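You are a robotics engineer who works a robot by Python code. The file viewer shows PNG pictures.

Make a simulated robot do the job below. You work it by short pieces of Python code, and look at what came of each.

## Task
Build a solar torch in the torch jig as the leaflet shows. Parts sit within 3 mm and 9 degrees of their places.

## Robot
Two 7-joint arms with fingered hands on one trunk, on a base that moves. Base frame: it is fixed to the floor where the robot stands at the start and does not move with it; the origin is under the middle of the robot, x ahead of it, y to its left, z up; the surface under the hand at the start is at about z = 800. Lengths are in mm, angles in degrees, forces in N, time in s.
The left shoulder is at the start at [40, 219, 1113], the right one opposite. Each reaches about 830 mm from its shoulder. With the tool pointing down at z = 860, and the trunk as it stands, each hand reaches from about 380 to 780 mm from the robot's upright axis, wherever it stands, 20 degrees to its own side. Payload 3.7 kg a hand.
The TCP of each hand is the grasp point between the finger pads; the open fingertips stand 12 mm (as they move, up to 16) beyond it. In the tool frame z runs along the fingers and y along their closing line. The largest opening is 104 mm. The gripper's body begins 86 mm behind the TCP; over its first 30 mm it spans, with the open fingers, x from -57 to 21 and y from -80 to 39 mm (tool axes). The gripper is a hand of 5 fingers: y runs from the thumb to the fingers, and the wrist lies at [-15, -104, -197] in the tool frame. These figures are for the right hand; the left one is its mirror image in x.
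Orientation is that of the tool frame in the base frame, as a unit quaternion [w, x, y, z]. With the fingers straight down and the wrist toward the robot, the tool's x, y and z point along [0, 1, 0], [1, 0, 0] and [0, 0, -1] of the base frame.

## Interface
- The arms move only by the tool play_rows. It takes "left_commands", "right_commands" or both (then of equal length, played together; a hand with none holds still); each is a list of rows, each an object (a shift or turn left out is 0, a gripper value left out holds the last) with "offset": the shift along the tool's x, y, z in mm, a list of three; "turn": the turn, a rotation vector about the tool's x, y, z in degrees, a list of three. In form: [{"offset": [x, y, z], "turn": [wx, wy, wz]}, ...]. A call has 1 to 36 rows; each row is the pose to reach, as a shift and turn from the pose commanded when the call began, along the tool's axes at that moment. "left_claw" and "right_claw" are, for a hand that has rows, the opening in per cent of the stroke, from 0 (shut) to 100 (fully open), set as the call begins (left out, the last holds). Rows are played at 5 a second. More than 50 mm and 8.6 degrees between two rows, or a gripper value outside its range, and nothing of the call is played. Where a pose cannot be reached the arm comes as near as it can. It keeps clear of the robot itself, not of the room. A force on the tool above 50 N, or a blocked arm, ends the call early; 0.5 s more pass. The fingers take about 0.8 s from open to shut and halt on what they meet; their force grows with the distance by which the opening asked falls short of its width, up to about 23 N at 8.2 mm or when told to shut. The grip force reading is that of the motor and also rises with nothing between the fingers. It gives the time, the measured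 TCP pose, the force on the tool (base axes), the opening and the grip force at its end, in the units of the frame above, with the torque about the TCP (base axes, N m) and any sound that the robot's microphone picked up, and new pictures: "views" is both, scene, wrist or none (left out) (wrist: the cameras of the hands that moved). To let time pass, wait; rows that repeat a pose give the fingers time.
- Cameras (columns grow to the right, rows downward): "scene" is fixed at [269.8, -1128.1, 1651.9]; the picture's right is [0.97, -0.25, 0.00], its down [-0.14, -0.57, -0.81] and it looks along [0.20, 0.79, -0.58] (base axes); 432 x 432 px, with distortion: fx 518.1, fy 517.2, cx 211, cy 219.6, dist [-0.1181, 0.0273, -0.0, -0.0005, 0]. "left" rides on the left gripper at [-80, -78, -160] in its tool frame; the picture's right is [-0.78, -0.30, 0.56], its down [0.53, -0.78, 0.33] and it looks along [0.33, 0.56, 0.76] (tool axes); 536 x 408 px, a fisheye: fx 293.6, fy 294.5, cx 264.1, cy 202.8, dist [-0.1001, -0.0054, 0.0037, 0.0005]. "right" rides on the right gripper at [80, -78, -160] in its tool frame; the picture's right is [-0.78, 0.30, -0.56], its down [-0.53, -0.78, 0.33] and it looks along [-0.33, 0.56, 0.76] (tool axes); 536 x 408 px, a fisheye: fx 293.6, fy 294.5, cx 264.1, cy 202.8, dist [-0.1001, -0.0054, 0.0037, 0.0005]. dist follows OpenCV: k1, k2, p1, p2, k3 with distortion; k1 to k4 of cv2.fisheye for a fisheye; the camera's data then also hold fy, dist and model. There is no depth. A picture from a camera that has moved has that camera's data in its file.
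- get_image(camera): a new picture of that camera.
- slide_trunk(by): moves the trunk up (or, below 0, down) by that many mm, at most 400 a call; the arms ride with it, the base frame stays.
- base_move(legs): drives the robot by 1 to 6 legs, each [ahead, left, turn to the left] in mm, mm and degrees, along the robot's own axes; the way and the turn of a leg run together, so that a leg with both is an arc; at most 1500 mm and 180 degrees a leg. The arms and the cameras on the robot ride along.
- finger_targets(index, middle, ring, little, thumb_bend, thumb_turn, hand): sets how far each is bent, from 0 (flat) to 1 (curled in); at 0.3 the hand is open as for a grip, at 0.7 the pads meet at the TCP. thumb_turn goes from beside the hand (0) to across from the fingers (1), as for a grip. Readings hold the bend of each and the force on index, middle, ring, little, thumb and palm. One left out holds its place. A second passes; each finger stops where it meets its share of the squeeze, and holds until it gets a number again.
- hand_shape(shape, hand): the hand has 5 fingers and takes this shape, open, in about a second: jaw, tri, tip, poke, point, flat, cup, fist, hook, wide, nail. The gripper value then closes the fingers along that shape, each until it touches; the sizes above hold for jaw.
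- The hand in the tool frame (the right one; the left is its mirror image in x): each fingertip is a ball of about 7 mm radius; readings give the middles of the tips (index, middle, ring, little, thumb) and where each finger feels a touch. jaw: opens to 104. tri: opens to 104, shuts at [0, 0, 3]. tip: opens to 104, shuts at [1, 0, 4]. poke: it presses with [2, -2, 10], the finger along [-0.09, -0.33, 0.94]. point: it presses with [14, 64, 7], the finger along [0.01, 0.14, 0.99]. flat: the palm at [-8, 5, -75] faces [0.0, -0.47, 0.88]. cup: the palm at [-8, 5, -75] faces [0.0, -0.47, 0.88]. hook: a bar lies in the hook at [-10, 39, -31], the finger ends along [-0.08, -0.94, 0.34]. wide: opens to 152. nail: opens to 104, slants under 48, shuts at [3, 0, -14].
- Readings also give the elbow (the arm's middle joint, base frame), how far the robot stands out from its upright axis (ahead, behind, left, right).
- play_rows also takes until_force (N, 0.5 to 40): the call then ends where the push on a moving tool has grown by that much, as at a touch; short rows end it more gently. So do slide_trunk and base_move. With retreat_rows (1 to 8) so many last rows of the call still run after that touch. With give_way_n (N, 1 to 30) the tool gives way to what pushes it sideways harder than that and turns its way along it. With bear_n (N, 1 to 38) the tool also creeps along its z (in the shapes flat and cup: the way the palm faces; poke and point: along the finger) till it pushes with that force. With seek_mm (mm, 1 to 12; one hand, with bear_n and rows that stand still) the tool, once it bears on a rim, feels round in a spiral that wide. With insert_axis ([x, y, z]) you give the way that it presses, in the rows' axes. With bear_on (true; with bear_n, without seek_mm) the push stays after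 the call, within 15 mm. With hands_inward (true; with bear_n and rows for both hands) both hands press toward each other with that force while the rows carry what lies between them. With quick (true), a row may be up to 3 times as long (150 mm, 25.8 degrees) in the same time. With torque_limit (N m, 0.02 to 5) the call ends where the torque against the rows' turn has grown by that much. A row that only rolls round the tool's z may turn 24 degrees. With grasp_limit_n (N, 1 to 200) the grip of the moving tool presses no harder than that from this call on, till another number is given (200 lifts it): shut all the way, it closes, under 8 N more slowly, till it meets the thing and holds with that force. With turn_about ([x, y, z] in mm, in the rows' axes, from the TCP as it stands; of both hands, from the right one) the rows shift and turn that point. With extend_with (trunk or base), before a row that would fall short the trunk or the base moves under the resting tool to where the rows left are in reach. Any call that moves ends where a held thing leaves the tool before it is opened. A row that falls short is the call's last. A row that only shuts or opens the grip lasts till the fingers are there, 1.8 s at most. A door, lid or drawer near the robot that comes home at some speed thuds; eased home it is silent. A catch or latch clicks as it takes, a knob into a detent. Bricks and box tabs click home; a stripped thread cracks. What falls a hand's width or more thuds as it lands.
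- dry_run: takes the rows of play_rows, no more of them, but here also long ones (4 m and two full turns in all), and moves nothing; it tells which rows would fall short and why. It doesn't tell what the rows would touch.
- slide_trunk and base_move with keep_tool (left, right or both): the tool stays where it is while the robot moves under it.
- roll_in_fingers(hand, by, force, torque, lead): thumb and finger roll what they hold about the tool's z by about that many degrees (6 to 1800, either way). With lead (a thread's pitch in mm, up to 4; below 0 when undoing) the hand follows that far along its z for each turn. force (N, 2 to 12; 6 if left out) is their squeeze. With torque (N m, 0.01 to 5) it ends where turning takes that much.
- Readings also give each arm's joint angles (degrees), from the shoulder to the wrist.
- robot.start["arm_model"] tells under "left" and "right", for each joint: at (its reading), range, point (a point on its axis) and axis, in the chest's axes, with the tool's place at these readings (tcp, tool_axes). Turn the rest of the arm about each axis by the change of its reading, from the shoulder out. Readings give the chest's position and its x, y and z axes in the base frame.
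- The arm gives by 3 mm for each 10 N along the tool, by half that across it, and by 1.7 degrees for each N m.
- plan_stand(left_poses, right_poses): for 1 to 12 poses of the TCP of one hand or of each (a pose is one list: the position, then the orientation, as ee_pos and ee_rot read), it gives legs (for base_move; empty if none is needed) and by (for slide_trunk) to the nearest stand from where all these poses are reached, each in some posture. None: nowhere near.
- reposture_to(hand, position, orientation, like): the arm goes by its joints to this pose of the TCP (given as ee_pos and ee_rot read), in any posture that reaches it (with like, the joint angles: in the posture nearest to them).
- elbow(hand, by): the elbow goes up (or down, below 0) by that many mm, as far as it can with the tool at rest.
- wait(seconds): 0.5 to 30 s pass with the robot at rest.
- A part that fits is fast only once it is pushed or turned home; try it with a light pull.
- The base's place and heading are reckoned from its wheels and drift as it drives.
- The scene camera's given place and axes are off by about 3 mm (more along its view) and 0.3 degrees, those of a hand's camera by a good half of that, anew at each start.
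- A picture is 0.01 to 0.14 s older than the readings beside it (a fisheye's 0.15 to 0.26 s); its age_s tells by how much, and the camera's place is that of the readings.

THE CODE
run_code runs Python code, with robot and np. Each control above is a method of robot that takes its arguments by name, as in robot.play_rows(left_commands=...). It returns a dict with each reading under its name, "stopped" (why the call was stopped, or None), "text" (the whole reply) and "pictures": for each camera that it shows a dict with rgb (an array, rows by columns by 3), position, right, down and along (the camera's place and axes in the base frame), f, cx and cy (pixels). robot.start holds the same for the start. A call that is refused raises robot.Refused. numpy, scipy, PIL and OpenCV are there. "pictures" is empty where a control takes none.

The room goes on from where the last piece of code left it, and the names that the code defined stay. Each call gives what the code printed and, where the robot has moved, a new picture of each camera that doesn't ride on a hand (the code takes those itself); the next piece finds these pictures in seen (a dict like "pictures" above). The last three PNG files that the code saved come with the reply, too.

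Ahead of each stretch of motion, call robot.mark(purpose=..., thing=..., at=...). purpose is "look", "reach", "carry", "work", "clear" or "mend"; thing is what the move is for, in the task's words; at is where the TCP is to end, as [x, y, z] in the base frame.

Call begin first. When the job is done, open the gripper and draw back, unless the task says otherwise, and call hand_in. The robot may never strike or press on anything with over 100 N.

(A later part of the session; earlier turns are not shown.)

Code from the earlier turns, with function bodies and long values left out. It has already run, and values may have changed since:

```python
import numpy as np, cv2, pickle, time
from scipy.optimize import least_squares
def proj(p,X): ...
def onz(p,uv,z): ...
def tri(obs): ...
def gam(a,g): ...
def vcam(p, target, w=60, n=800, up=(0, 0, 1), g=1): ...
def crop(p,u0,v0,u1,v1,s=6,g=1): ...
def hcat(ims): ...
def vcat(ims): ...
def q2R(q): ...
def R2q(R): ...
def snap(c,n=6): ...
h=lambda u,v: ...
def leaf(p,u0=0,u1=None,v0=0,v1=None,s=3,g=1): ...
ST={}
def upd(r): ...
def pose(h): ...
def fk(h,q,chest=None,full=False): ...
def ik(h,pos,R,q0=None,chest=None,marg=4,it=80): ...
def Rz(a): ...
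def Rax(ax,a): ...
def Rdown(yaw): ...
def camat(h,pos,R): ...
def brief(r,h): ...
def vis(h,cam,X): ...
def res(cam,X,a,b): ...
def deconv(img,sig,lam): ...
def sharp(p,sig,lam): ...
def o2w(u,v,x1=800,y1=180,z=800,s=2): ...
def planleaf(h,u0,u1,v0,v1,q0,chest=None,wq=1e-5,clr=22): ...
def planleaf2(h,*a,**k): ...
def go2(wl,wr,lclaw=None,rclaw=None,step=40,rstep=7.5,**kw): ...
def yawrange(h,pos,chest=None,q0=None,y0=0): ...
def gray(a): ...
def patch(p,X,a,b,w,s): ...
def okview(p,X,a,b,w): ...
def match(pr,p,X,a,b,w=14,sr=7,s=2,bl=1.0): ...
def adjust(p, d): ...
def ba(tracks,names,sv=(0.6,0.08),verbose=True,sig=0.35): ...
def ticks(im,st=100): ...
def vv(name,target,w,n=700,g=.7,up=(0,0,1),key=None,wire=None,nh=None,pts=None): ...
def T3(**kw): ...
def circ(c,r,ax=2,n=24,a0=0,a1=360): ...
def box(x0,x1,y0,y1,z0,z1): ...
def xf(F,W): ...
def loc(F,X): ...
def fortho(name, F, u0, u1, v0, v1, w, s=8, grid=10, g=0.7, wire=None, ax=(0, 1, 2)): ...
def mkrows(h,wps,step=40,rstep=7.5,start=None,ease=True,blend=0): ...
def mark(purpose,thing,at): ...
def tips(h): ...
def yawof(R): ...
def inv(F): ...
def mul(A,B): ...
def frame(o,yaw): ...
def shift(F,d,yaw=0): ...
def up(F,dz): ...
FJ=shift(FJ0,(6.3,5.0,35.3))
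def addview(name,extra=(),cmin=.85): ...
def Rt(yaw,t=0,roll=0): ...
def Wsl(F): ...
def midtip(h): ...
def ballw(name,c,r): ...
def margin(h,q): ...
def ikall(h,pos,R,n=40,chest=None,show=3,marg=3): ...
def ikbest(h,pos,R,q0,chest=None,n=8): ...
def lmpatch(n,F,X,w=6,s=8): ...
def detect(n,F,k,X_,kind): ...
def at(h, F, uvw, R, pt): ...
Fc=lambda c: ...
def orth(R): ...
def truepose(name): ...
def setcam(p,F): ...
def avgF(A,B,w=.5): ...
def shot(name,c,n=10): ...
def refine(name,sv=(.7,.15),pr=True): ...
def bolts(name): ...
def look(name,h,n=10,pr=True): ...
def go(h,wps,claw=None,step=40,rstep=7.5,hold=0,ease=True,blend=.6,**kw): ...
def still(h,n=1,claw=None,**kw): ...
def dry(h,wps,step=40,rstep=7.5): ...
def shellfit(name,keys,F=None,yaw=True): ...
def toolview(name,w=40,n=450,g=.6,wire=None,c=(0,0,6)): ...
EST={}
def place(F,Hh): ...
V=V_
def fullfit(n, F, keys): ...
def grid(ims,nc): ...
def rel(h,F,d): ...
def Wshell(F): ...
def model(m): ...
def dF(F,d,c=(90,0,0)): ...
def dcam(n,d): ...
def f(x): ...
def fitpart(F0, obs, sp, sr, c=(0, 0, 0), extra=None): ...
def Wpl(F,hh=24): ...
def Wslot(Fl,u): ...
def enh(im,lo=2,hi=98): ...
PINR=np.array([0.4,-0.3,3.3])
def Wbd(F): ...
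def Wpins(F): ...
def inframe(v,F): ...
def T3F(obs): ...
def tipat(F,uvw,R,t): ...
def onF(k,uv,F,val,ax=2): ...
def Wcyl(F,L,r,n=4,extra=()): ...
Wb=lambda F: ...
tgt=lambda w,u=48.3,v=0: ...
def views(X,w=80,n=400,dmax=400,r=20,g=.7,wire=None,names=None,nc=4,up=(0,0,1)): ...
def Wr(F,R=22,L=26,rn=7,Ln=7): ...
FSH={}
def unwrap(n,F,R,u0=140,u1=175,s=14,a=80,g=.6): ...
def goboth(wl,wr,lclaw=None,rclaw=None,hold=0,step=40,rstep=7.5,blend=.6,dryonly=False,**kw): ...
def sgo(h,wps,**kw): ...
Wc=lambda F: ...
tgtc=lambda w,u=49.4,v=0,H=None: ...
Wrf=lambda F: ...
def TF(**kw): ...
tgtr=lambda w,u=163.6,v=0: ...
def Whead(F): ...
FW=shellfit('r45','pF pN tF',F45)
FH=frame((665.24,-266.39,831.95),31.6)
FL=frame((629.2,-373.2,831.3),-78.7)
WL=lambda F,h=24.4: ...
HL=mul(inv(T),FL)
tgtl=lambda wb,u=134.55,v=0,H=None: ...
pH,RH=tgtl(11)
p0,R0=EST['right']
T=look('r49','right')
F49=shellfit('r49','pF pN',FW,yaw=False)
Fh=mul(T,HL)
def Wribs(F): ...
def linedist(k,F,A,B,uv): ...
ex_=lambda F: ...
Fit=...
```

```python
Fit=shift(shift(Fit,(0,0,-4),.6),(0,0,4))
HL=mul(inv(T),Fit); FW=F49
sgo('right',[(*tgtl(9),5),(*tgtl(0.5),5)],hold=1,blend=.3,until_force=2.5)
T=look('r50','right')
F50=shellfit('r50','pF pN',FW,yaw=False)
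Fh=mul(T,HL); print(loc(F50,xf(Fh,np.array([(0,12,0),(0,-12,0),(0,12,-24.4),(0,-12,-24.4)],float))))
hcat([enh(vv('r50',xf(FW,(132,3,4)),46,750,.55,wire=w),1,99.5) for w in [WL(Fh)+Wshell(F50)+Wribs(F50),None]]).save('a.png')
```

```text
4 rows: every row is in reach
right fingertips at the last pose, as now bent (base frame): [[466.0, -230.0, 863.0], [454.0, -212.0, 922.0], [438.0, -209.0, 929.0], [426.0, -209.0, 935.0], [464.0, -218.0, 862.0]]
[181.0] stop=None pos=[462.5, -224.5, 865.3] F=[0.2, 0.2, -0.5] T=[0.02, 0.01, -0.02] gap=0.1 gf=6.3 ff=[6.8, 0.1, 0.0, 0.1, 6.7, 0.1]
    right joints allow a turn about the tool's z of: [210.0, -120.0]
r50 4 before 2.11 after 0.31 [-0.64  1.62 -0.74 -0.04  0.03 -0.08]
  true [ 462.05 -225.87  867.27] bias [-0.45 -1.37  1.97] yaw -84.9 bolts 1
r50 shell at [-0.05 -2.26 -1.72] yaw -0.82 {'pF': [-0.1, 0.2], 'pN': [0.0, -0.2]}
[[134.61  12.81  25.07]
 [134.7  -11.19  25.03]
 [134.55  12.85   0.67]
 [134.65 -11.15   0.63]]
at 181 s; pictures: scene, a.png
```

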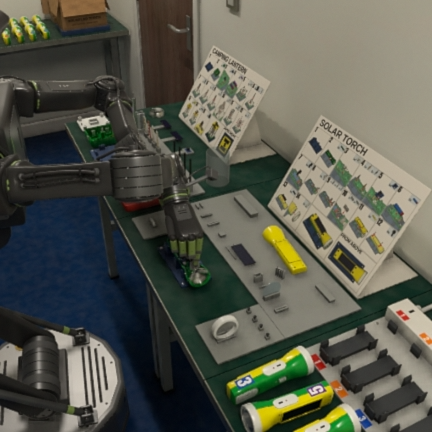

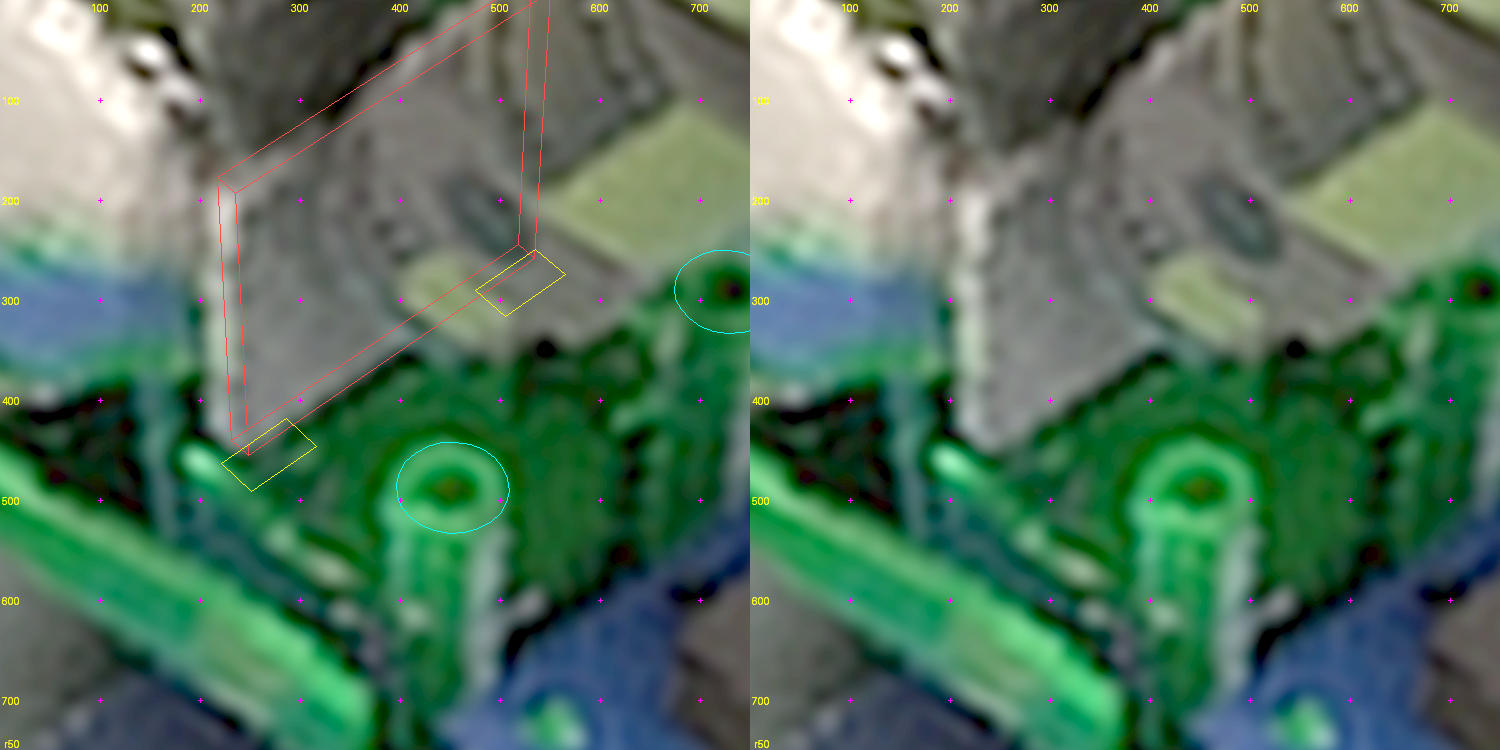

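```python
FW=shift(F50,(-.3,.3,0))
HL=shift(HL,(.15,.25,0))
go('right',[(*tgtl(0.3),1.2),(*tgtl(-6.5),2.3)],hold=1,blend=0,ease=False,until_force=1.8)
T=look('r51','right')
F51=shellfit('r51','pF pN',FW,yaw=False)
Fh=mul(T,HL); print(loc(F51,xf(Fh,np.array([(0,12,0),(0,-12,0),(0,12,-24.4),(0,-12,-24.4)],float))),ST['right_touch'])
hcat([enh(vv('r51',xf(FW,(132,3,2)),46,750,.55,wire=w),1,99.5) for w in [WL(Fh)+Wshell(F51)+Wribs(F51),None]]).save('a.png')
```

```text
[182.4] stop=None pos=[463.8, -223.8, 858.7] F=[0.1, 0.8, 0.9] T=[-0.01, -0.04, -0.04] gap=0.1 gf=7.3 ff=[8.3, 0.1, 0.0, 0.0, 6.7, 0.0]
    right joints allow a turn about the tool's z of: [210.0, -120.0]
r51 4 before 1.93 after 0.44 [-1.13  0.31 -1.78 -0.03  0.04 -0.14]
  true [ 461.28 -224.86  860.89] bias [-2.52 -1.06  2.19] yaw -85.2 bolts 1
r51 shell at [-1.46 -1.31 -1.72] yaw -0.82 {'pF': [1.2, -0.5], 'pN': [-1.4, 2.0]}
[[135.13  11.54  18.69]
 [135.1  -12.46  18.65]
 [135.07  11.58  -5.71]
 [135.04 -12.42  -5.75]] [[1.8, 2.0, 5.5], None, None, None, [0.9, -1.3, 3.4]]
at 183 s; pictures: scene, a.png
```

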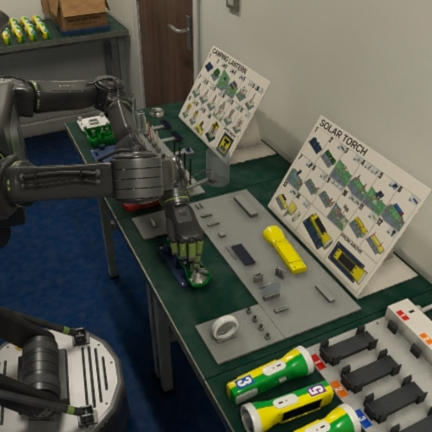

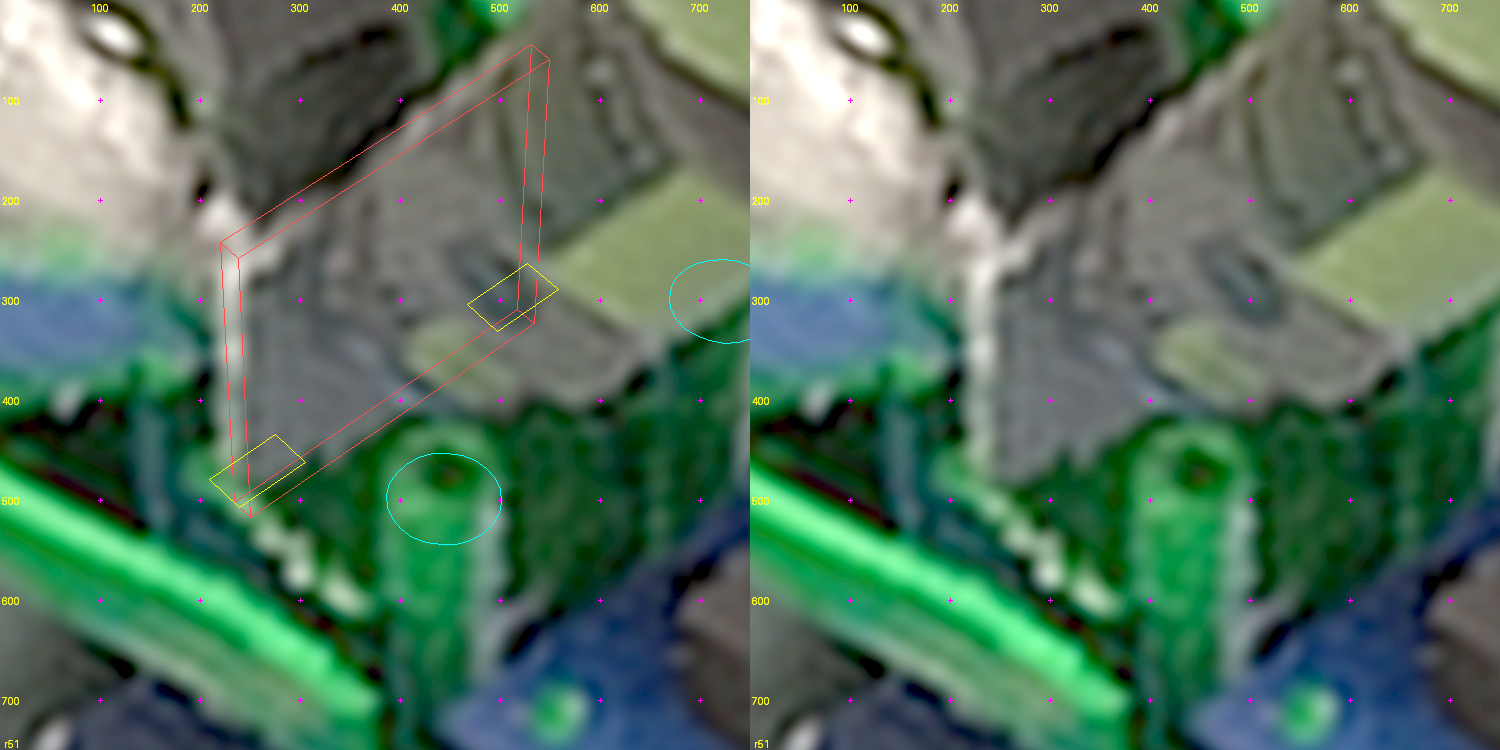

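```python
p0,R0=EST['right']
go('right',[(p0+[0,0,.9],R0,1)],ease=False,blend=0)
p0,R0=EST['right']
mark('clear','LED board',p0+[0,0,40])
go('right',[(p0+[0,0,.3],R0,.15),(p0+[0,0,5],R0,5),(p0+[0,0,22],R0,12)],claw=6,hold=1,blend=0,ease=False)
T=look('r52','right')
F52=shellfit('r52','pF pN',FW,yaw=False)
Ft=shift(F52,(134.55,0,12.2))
hcat([enh(vv('r52',xf(FW,(132,0,2)),50,750,.55,wire=w),1,99.5) for w in [WL(Ft)+Wshell(F52)+Wribs(F52),None]]).save('a.png')
```

```text
[183.0] stop=None pos=[462.6, -223.8, 859.9] F=[0.1, 0.1, 0.7] T=[0.0, 0.01, 0.03] gap=0.1 gf=7.4 ff=[6.9, 0.0, 0.0, 0.1, 6.9, 0.0]
    right joints allow a turn about the tool's z of: [210.0, -120.0]
[189.5] stop=None pos=[464.2, -223.8, 882.1] F=[-0.5, 0.5, -0.7] T=[-0.01, -0.01, 0.01] gap=0.1 gf=0.0 ff=[0.0, 0.0, 0.0, 0.0, 0.1, 0.0]
    right joints allow a turn about the tool's z of: [210.0, -120.0]
r52 2 before 1.01 after 0.35 [ 0.07  0.5  -0.48 -0.07  0.05 -0.01]
  true [ 462.78 -224.46  883.19] bias [-1.42 -0.66  1.09] yaw -85.4 bolts 0
r52 shell at [-1.07 -0.26 -1.72] yaw -0.82 {'pF': [-0.1, 0.1], 'pN': [0.2, -0.1]}
at 190 s; pictures: scene, a.png
```

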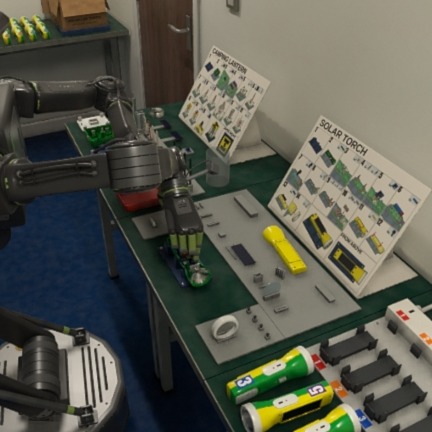

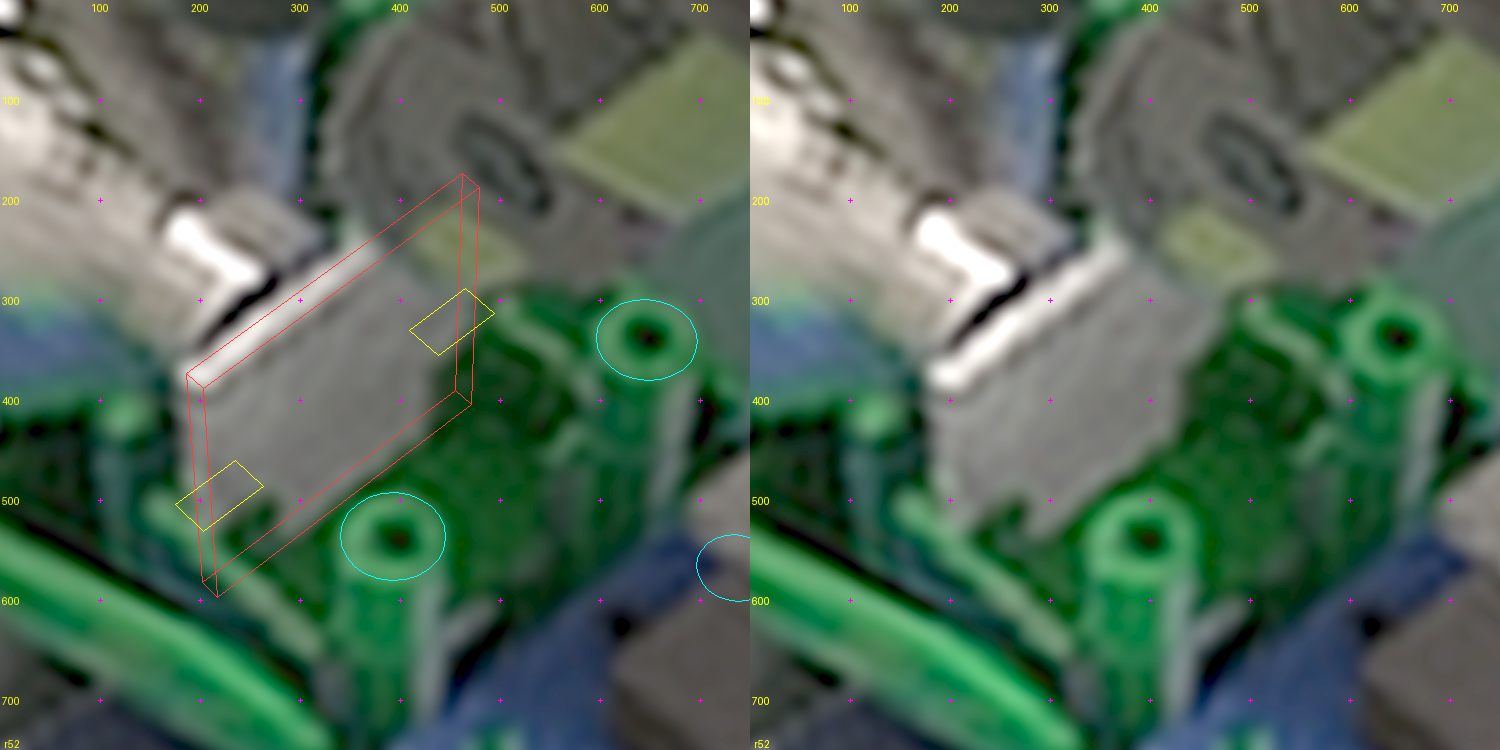

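```python
WH=lambda F:xf(F,box(-3.9,3.9,-12,12,-25.2,0))
RHs=Rt(-58.4); pHs=xf(FH,(0,0,-4.5))-RHs@PINR
p0,R0=EST['right']
mark('reach','heat sink',pHs)
sgo('right',[(p0+[40,0,14],Rt(-78,7)),(pHs+[-25,5,52],RHs),(pHs+[0,0,32],RHs,30),(pHs+[0,0,16],RHs,20)],claw=37,hold=1,blend=.4)
T=look('r53','right')
tp=xf(T,np.array(ST['right_fingertips'])[[0,4]]); print(loc(FH,tp))
vv('r53',xf(FH,(0,0,-5)),60,900,.7,wire=WH(FH)+[ballw('r53',c,7) for c in tp]).save('a.png')
```

```text
8 rows: every row is in reach
right fingertips at the last pose, as now bent (base frame): [[670.0, -272.0, 840.0], [656.0, -267.0, 892.0], [640.0, -273.0, 901.0], [631.0, -278.0, 907.0], [660.0, -257.0, 842.0]]
[192.1] stop=None pos=[666.8, -266.2, 845.1] F=[0.3, -0.2, 0.1] T=[0.03, -0.03, 0.03] gap=37.3 gf=0.1 ff=[0.0, 0.1, 0.0, 0.0, 0.0, 0.0]
    right joints allow a turn about the tool's z of: [20.0, -70.0]
r53 23 before 0.54 after 0.29 [-0.77  0.3  -0.67 -0.1   0.01 -0.28]
  true [ 665.58 -267.31  846.75] bias [-1.22 -1.11  1.65] yaw -58.0 bolts 0
[[  0.88 -27.18  10.8 ]
 [ -0.58  26.52  12.29]]
at 192 s; pictures: scene, a.png
```

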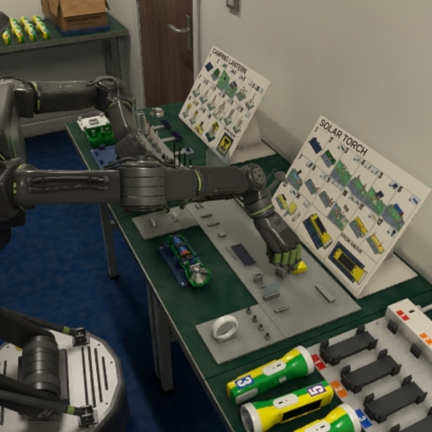

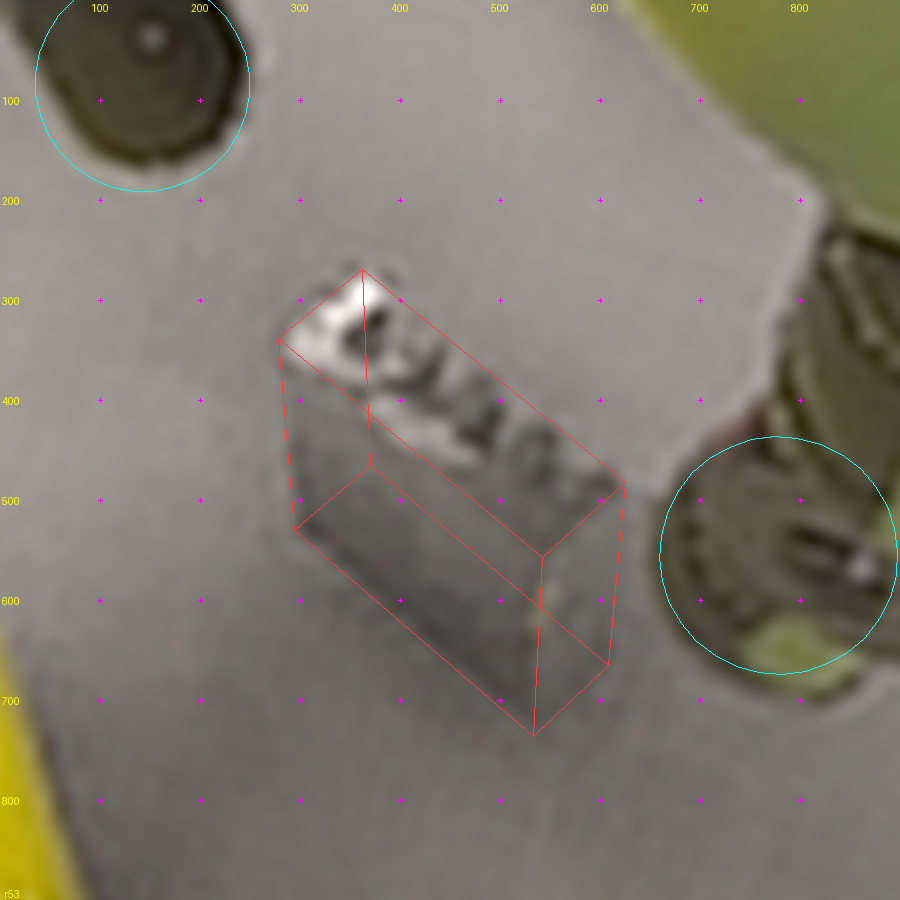

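```python
go('right',[(pHs,RHs,8)],until_force=3)
r=still('right',2,claw=0,grasp_limit_n=7)
T=look('r54','right')
print(loc(FH,xf(T,np.array(ST['right_fingertips'])[[0,4]])))
HH=mul(inv(T),FH)
vv('r54',xf(FH,(0,0,-8)),55,800,.7,wire=WH(FH)).save('a.png')
tgth=lambda wb,u=127.2,v=0:place(shift(FW,(u,v,wb+25.2)),HH)
pH,RH=tgth(16); p0,R0=EST['right']; print(pH,yawof(RH))
wps=[(p0+[0,0,15],R0,12),(p0+[-25,0,62],Rt(-68)),(pH+[50,0,22],Rt(-150)),(pH+[0,0,14],RH,25),(pH,RH,15)]
dry('right',wps)
```

```text
[193.2] stop=None pos=[665.8, -266.0, 829.7] F=[0.2, -0.5, -1.1] T=[-0.03, 0.0, 0.0] gap=37.3 gf=0.0 ff=[0.1, 0.1, 0.0, 0.1, 0.0, 0.0]
    right joints allow a turn about the tool's z of: [20.0, -70.0]
[194.9] stop=None pos=[666.0, -265.9, 829.9] F=[-0.4, 0.3, 0.5] T=[-0.03, -0.01, -0.05] gap=20.5 gf=6.9 ff=[6.1, 0.0, 0.0, 0.0, 6.0, 0.0]
    right joints allow a turn about the tool's z of: [20.0, -70.0]
   tips [-1.1, 19.1, 3.8] [0.1, -15.7, 2.4] touch [[-0.8, 14.3, 3.9], None, None, None, [-0.6, -10.6, 2.5]] meanF [-0.14, -0.01, 0.13]
r54 23 before 0.70 after 0.31 [-0.8   0.11 -0.04  0.03  0.02 -0.1 ]
  true [ 664.9  -266.93  830.35] bias [-1.1  -1.03  0.45] yaw -58.5 bolts 0
[[ -1.69 -19.37  -5.46]
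 [ -0.46  15.43  -3.95]]
[ 460.63 -218.09  882.18] -170.57486966612475
19 rows: every row is in reach
right fingertips at the last pose, as now bent (base frame): [[442.0, -219.0, 877.0], [463.0, -207.0, 935.0], [463.0, -190.0, 943.0], [463.0, -179.0, 948.0], [477.0, -213.0, 878.0]]
at 195 s; pictures: scene, a.png
```

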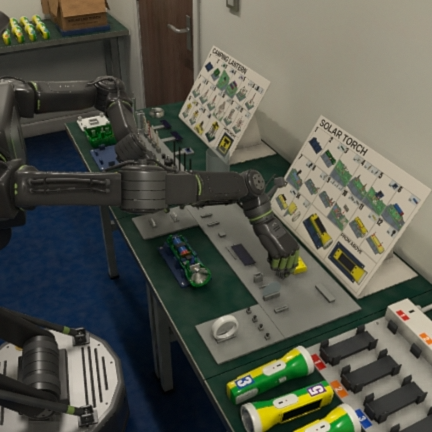

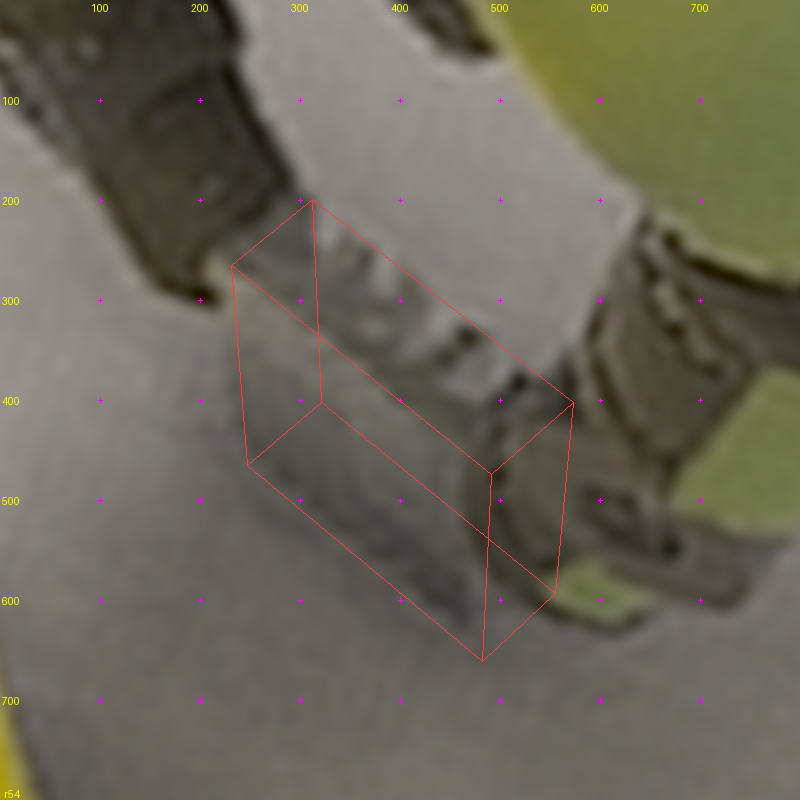

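```python
HH=mul(inv(T),shift(FH,(0,-1.8,0)))
pH,RH=tgth(15)
wps=[(p0+[0,0,15],R0,12),(p0+[-25,0,62],Rt(-68)),(pH+[50,0,22],Rt(-150)),(pH+[0,0,14],RH,25),(pH,RH,15)]
mark('carry','heat sink',tgth(-12.4)[0])
sgo('right',wps,hold=1,blend=.4)
T=look('r55','right'); shot('s13','scene')
F55=shellfit('r55','pF pN',FW,yaw=False)
Fh=mul(T,HH); print(loc(F55,Fh[0]),ST['right_fingertips'][0],ST['right_fingertips'][4])
def Wbay(F): return [(xf(F,w),(255,255,0)) for w in box(122.3,131.9,-13.3,13.3,-2,-2)]
hcat([vv('r55',xf(FW,(128,0,16)),75,900,.6,wire=WH(Fh)+Wshell(F55)+Wbay(F55)+[(w,(0,255,0)) for w in WL(shift(F55,(134.55,0,12.2)))]),vv('s13',xf(FW,(130,0,18)),100,500,.7,wire=WH(Fh))]).save('a.png')
```

```text
19 rows: every row is in reach
right fingertips at the last pose, as now bent (base frame): [[444.0, -218.0, 876.0], [465.0, -207.0, 934.0], [464.0, -190.0, 942.0], [465.0, -178.0, 947.0], [478.0, -213.0, 877.0]]
[199.1] stop=None pos=[463.5, -215.3, 879.7] F=[-0.1, -0.7, -0.5] T=[0.01, 0.04, -0.02] gap=20.8 gf=6.8 ff=[6.4, 0.1, 0.0, 0.0, 6.3, 0.1]
    right joints allow a turn about the tool's z of: [140.0, -200.0]
r55 7 before 1.22 after 0.52 [-0.16  0.93 -0.05 -0.02  0.08  0.1 ]
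  true [ 461.73 -215.83  880.54] bias [-1.77 -0.53  0.84] yaw -170.9 bolts 2
r55 shell at [-1.77 -1.5  -1.72] yaw -0.82 {'pF': [1.1, -1.1], 'pN': [-1.9, 1.5]}
[126.58  -0.78  39.57] [-1.1, 19.1, 3.8] [0.2, -14.8, 3.5]
at 199 s; pictures: scene, a.png
```

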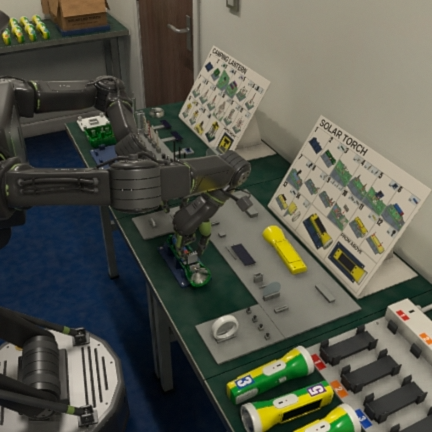

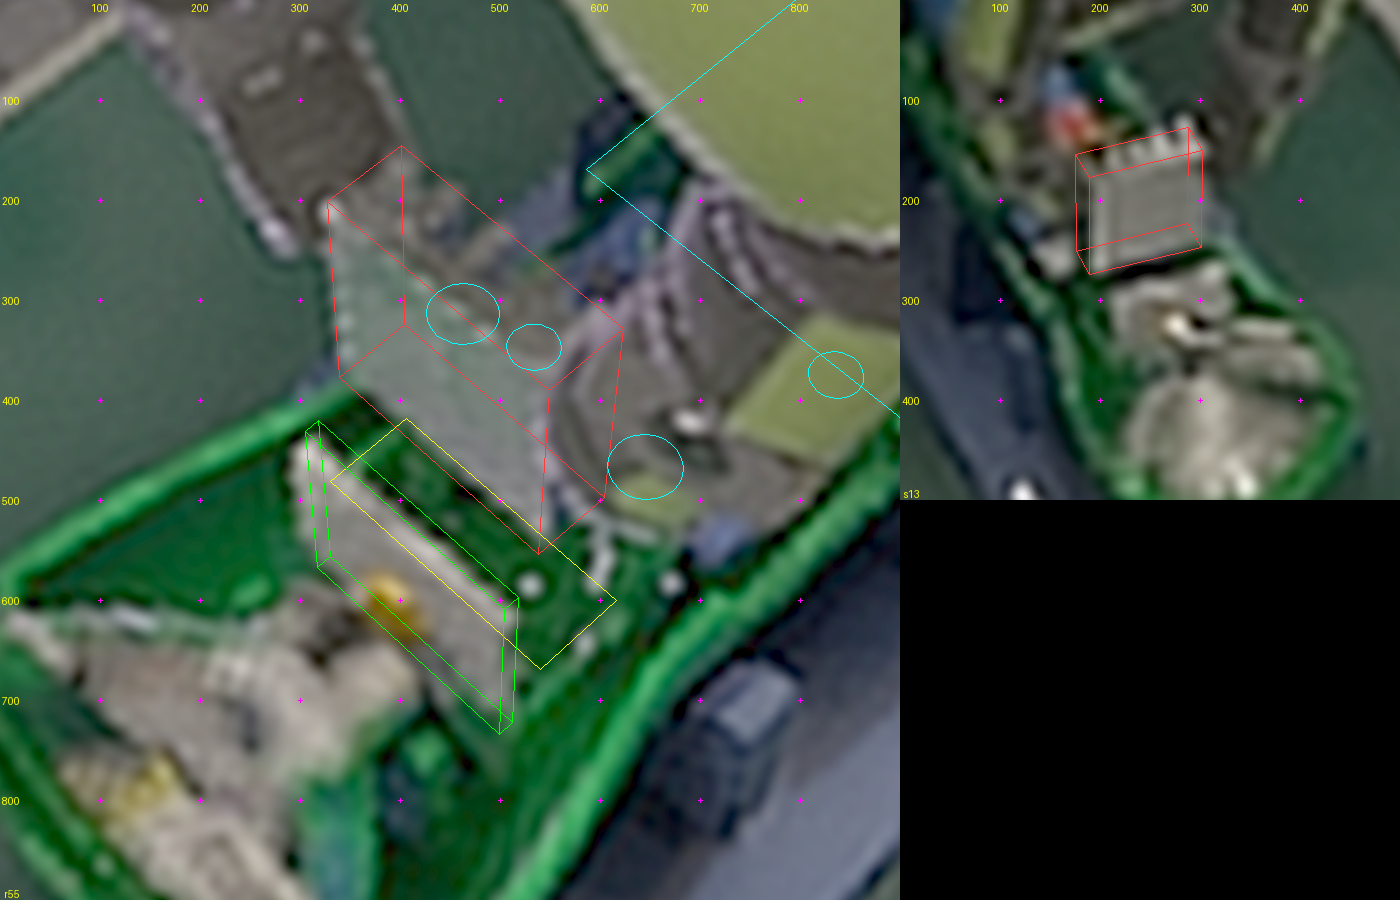

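```python
prof=np.array([(2,19.6),(90,19.6),(116,19.6),(121,19.8),(125,20.5),(130,21.8),(135,23.2),(140,24.6),(145,25.7),(150,26.5),(155,26.9),(158.2,27),(158.2,25.2),(169.3,25.2)])
def Wwall(F): return [(xf(F,np.c_[prof[:,0],s*prof[:,1],0*prof[:,0]]),(255,0,255)) for s in(1,-1)]
F45=FSH['r45']
print(loc(FJ,xf(FW,(130,0,0))),loc(FJ,xf(F45,(130,0,0))))
vcat([fortho(n,F45,90,180,-33,33,0,s=11,grid=5,g=.6,wire=Wwall(F45)) for n in ['r45','r55']]).save('a.png')
```

```text
[129.65  -2.81  -1.72] [129.9   -2.06  -1.72]
at 199 s; pictures: a.png
```

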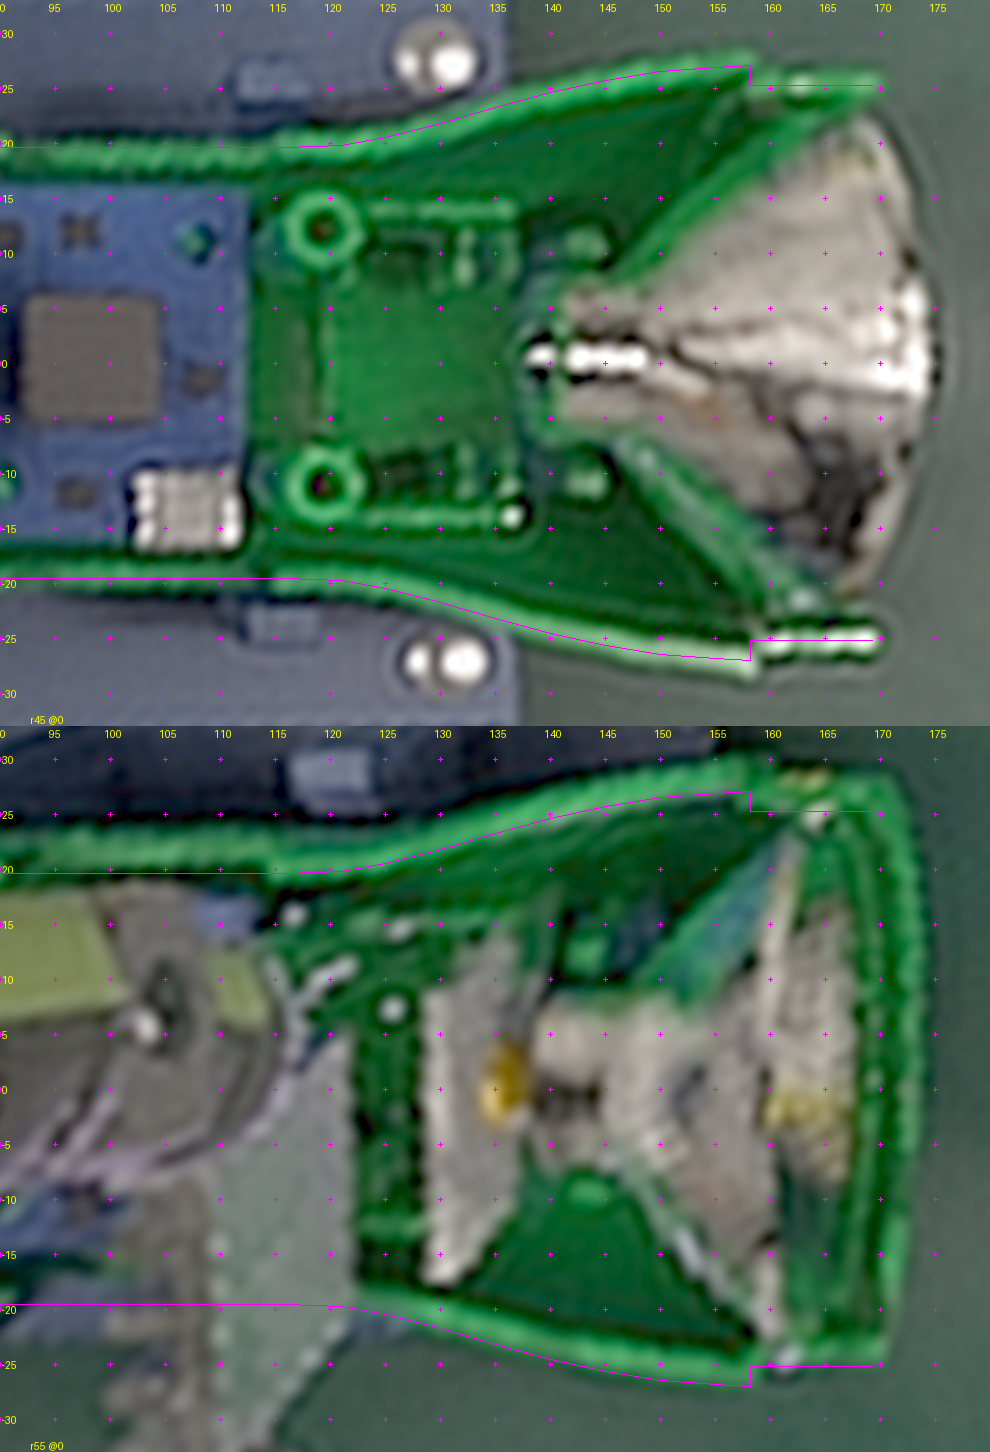

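```python
F55=shift(F45,(.4,1.35,0)); FW=F55
print(loc(F55,Fh[0]))
WLg=lambda F:[(w,(0,255,0)) for w in WL(shift(F,(134.55,0,12.2)))]
a=vv('r55',xf(FW,(132,0,10)),65,700,.6,wire=WH(Fh)+Wwall(F55)+Wbay(F55)+WLg(F55)+Whead(F55)[3:])
go('right',[(*tgth(14.2,127.0),2.5),(*tgth(1,127.0),4)],hold=1,blend=0,ease=False,until_force=2)
T=look('r56','right'); Fh=mul(T,HH); print(loc(F55,Fh[0]))
hcat([a,vv('r56',xf(FW,(132,0,6)),65,700,.6,wire=WH(Fh)+Wwall(F55)+Wbay(F55)+WLg(F55)+Whead(F55)[3:])]).save('a.png')
```

```text
[124.5   -2.45  39.57]
[200.7] stop=None pos=[465.7, -218.0, 865.8] F=[0.5, 0.8, 0.8] T=[0.0, -0.01, 0.01] gap=20.7 gf=7.0 ff=[6.0, 0.1, 0.0, 0.0, 6.1, 0.0]
    right joints allow a turn about the tool's z of: [140.0, -200.0]
r56 7 before 2.33 after 0.63 [ 1.11  1.14 -0.08 -0.01  0.11  0.06]
  true [ 464.44 -218.74  866.39] bias [-1.26 -0.74  0.59] yaw -170.8 bolts 2
[127.83  -0.26  25.42]
at 201 s; pictures: scene, a.png
```

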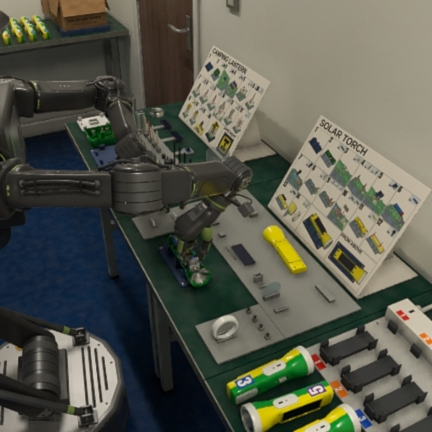

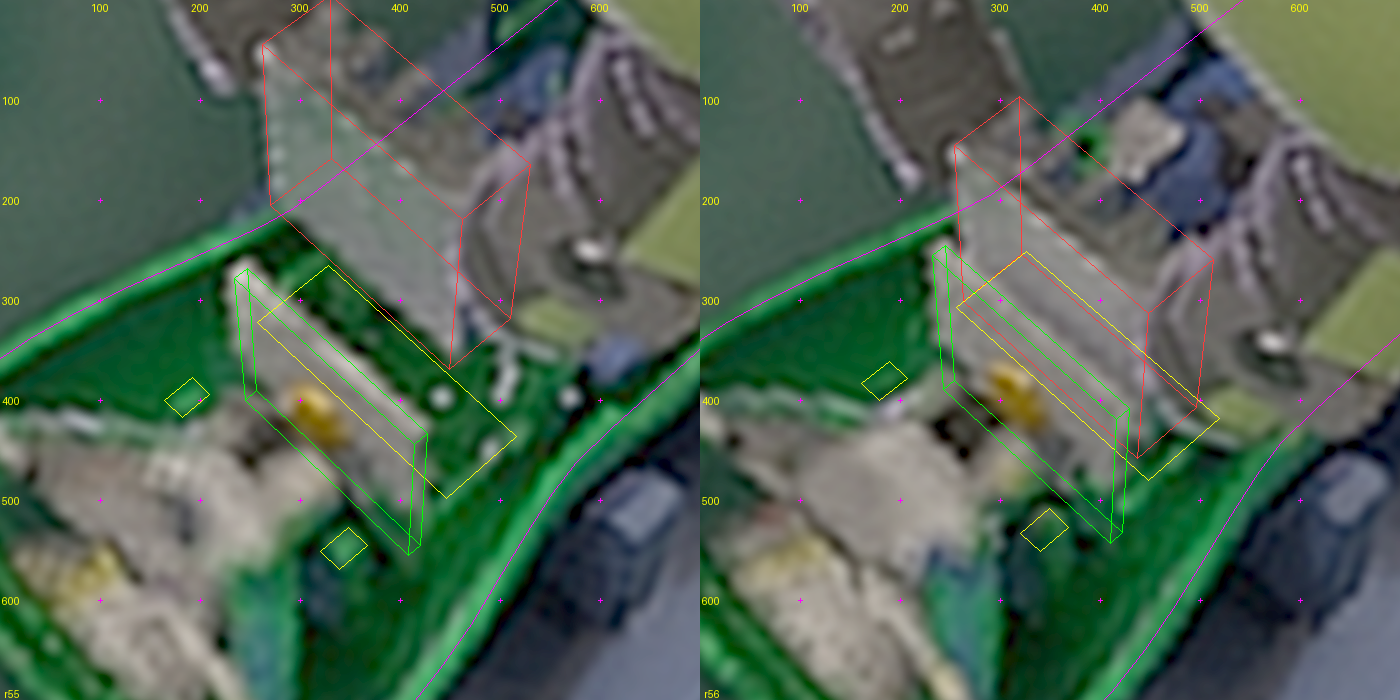

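```python
go('right',[(*tgth(0,127.15,-.1),1),(*tgth(-13,127.15,-.1),3.2)],hold=1,blend=0,ease=False,until_force=2)
T=look('r57','right'); Fh=mul(T,HH); print(loc(F55,Fh[0]),ST['right_touch'])
vv('r57',xf(FW,(132,0,4)),65,900,.6,wire=WH(Fh)+Wwall(F55)+Wbay(F55)+WLg(F55)+Whead(F55)[3:]).save('a.png')
```

```text
[202.1] stop=None pos=[465.0, -216.7, 854.4] F=[1.0, 0.8, 0.9] T=[0.0, 0.0, -0.01] gap=19.0 gf=7.2 ff=[6.0, 0.0, 0.0, 0.0, 7.7, 0.1]
    right joints allow a turn about the tool's z of: [130.0, -200.0]
r57 7 before 1.25 after 0.60 [ 0.24  1.64  0.16  0.01  0.02 -0.06]
  true [ 463.31 -217.38  853.68] bias [-1.69 -0.68 -0.72] yaw -170.4 bolts 2
[126.32  -1.14  12.7 ] [[0.6, 14.1, 4.3], None, None, None, [0.5, -10.7, 3.5]]
at 202 s; pictures: scene, a.png
```

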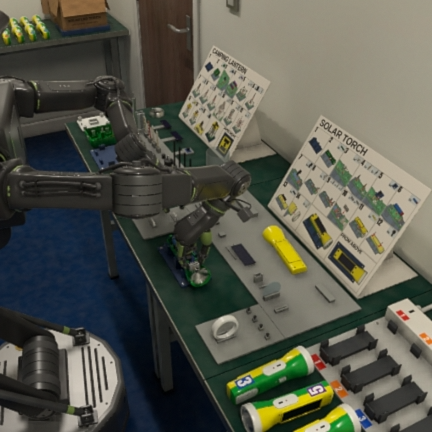

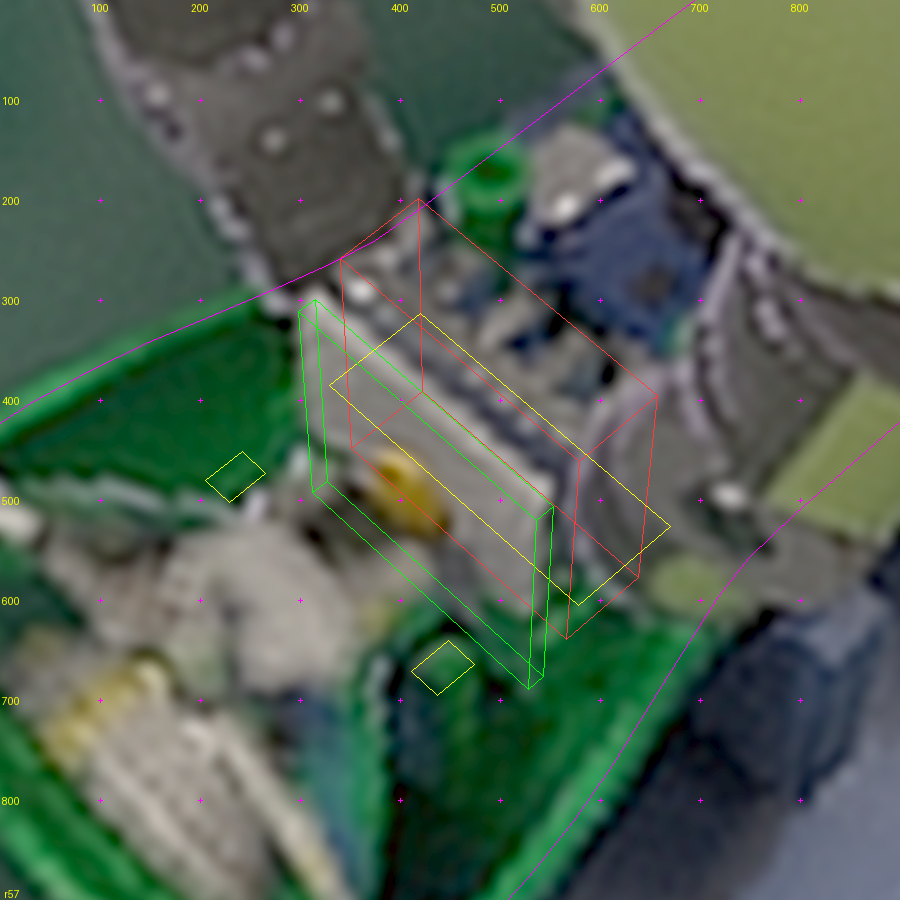

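```python
views((622,-328,830),70,500,names=['r29','r30','r21','l5','r46','r53','r34','s13'],g=.8).save('a.png')
```

```text
[('r29', [612.0, -292.0, 1007.0]), ('r30', [613.0, -271.0, 971.0]), ('r21', [584.0, -200.0, 958.0]), ('l5', [386.0, -229.0, 1003.0]), ('r46', [688.0, -265.0, 995.0]), ('r53', [693.0, -158.0, 1007.0]), ('r34', [520.0, -212.0, 1039.0]), ('s13', [271.0, -1129.0, 1652.0])]
at 202 s; pictures: a.png
```

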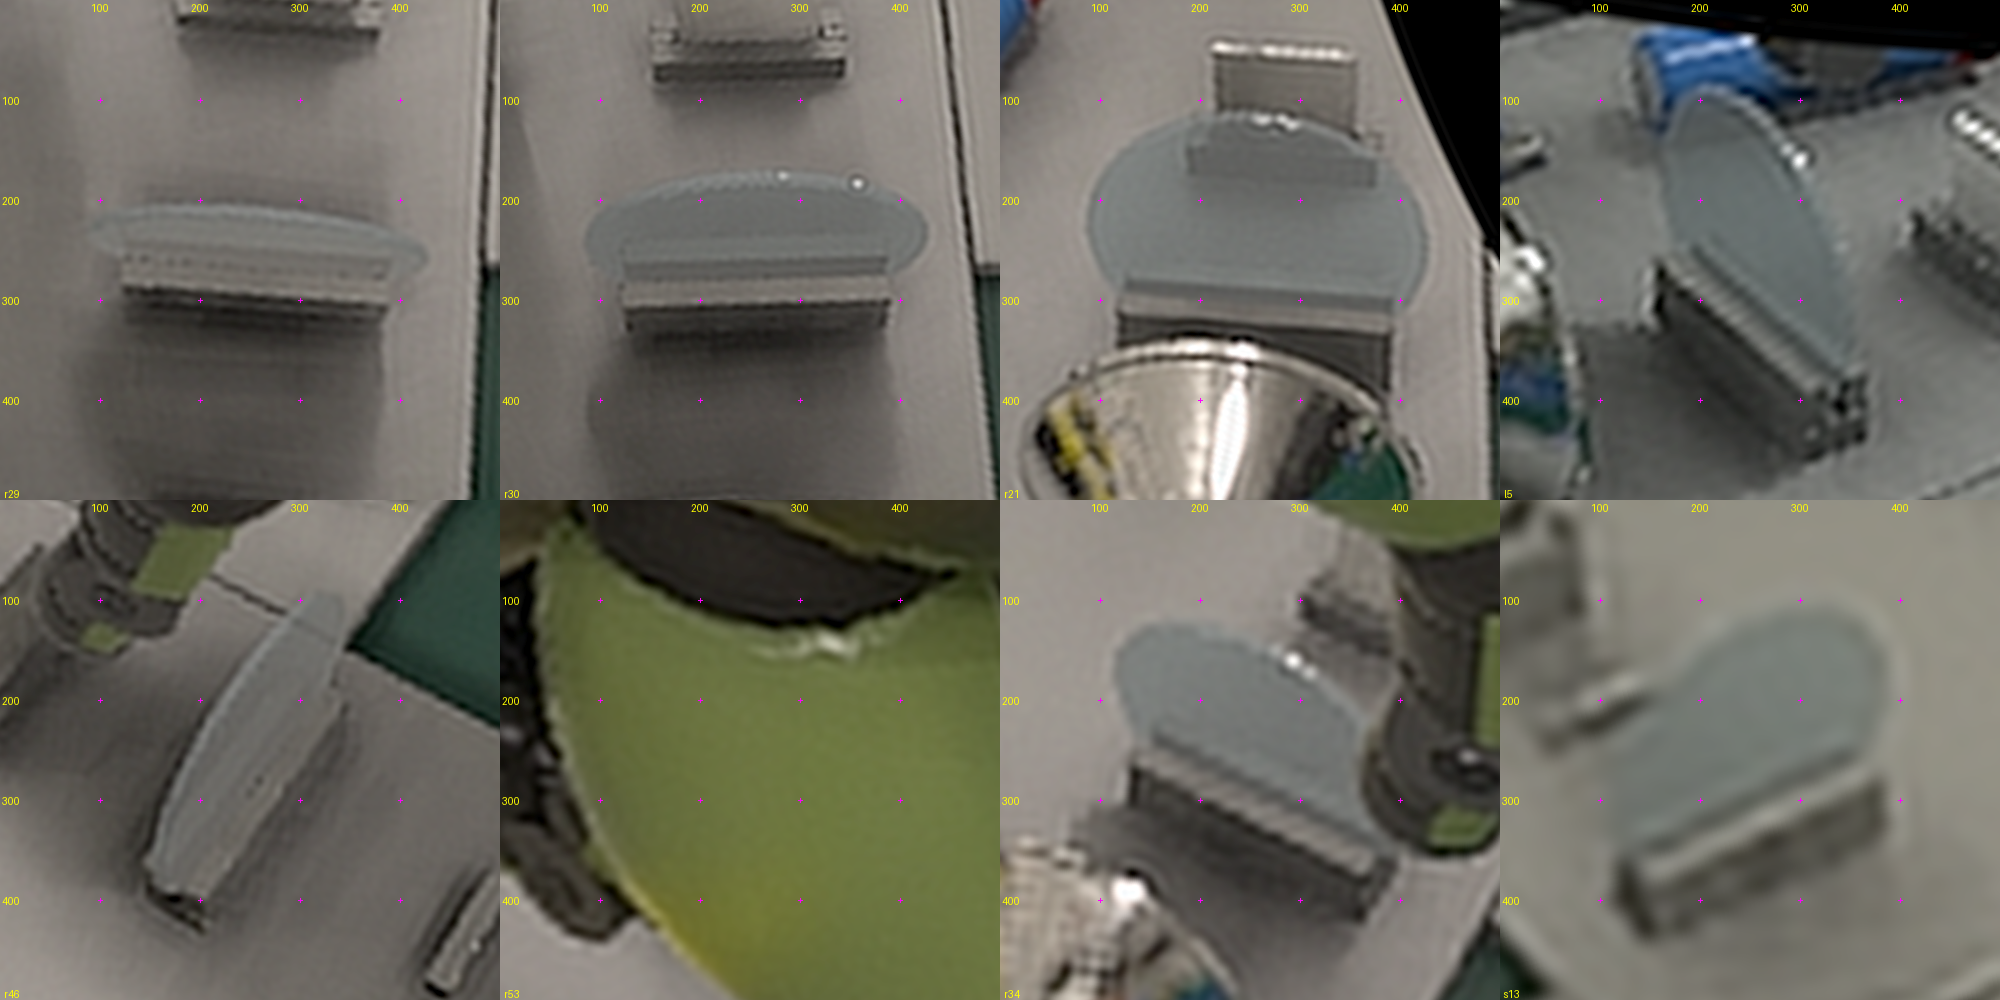

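```python
from scipy.spatial import ConvexHull
def sdist(k,Xs,uvs):
    Q=proj(V[k],Xs); E=ConvexHull(Q).equations
    return (np.array(uvs,float)@E[:,:2].T+E[:,2]).max(1)/(V[k]['f']/np.linalg.norm(Xs.mean(0)-V[k]['position']))
def disc(F,R=23.6,t=2): return xf(F,np.r_[circ((t/2,0,0),R,0,120),circ((-t/2,0,0),R,0,120)])
obsL={'r29':[(88,230),(150,207),(220,204),(300,213),(380,232),(428,258)],
'r30':[(86,238),(130,197),(200,177),(270,172),(350,180),(400,198),(427,230)],
'r21':[(88,225),(110,165),(170,122),(240,111),(320,122),(390,165),(427,245)],
'l5':[(160,150),(178,103),(210,86),(255,105),(305,160),(340,230),(362,310)],
'r46':[(150,340),(175,280),(220,200),(275,125),(320,91),(345,115),(340,160)],
'r34':[(113,175),(135,132),(180,120),(250,137),(320,175),(355,210)]}
F0=frame((622,-328,830.5),-79.7)
def f(d): 
    F=dF(F0,np.r_[d[:3],0,d[3],d[4]],(0,0,0)); X=disc(F,d[5],d[6]); return np.r_[np.concatenate([sdist(k,X,u) for k,u in obsL.items()])/.3,(d[6]-2)/.5]
o=least_squares(f,[0,0,0,0,0,23.6,2]); print(o.x,np.round(o.fun*.3,1))
FN=dF(F0,np.r_[o.x[:3],0,o.x[3],o.x[4]],(0,0,0)); RN=o.x[5]; print(FN)
WN=lambda F,R=None:xf(F,[circ((1,0,0),R or RN,0,48),circ((-1,0,0),R or RN,0,48)])
views((622,-328,830),70,500,names=['r29','r21','l5','r46'],g=.8,wire=WN(FN)).save('a.png')
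```

```text
[ 0.27 -1.08  0.12 -3.01  0.04 23.6   2.1 ] [-0.  -0.2  0.3  0.  -0.6  0.   0.1 -0.3 -0.   0.  -0.1 -0.3 -0.1  0.2  0.   0.2  0.1  0.4  0.1 -0.1  0.1 -0.3 -0.  -0.2  0.1  0.2  0.5  0.3 -0.1 -0.2 -0.1
 -0.4 -0.4  0.5 -0.2 -0.   0.   0.1  0.5 -0.   0.1]
(array([ 620.98, -328.46,  830.62]), array([[ 0.18,  0.98, -0.01],
       [-0.98,  0.18,  0.05],
       [ 0.05, -0.  ,  1.  ]]))
[('r29', [612.0, -292.0, 1007.0]), ('r21', [584.0, -200.0, 958.0]), ('l5', [386.0, -229.0, 1003.0]), ('r46', [688.0, -265.0, 995.0])]
at 202 s; pictures: a.png
```

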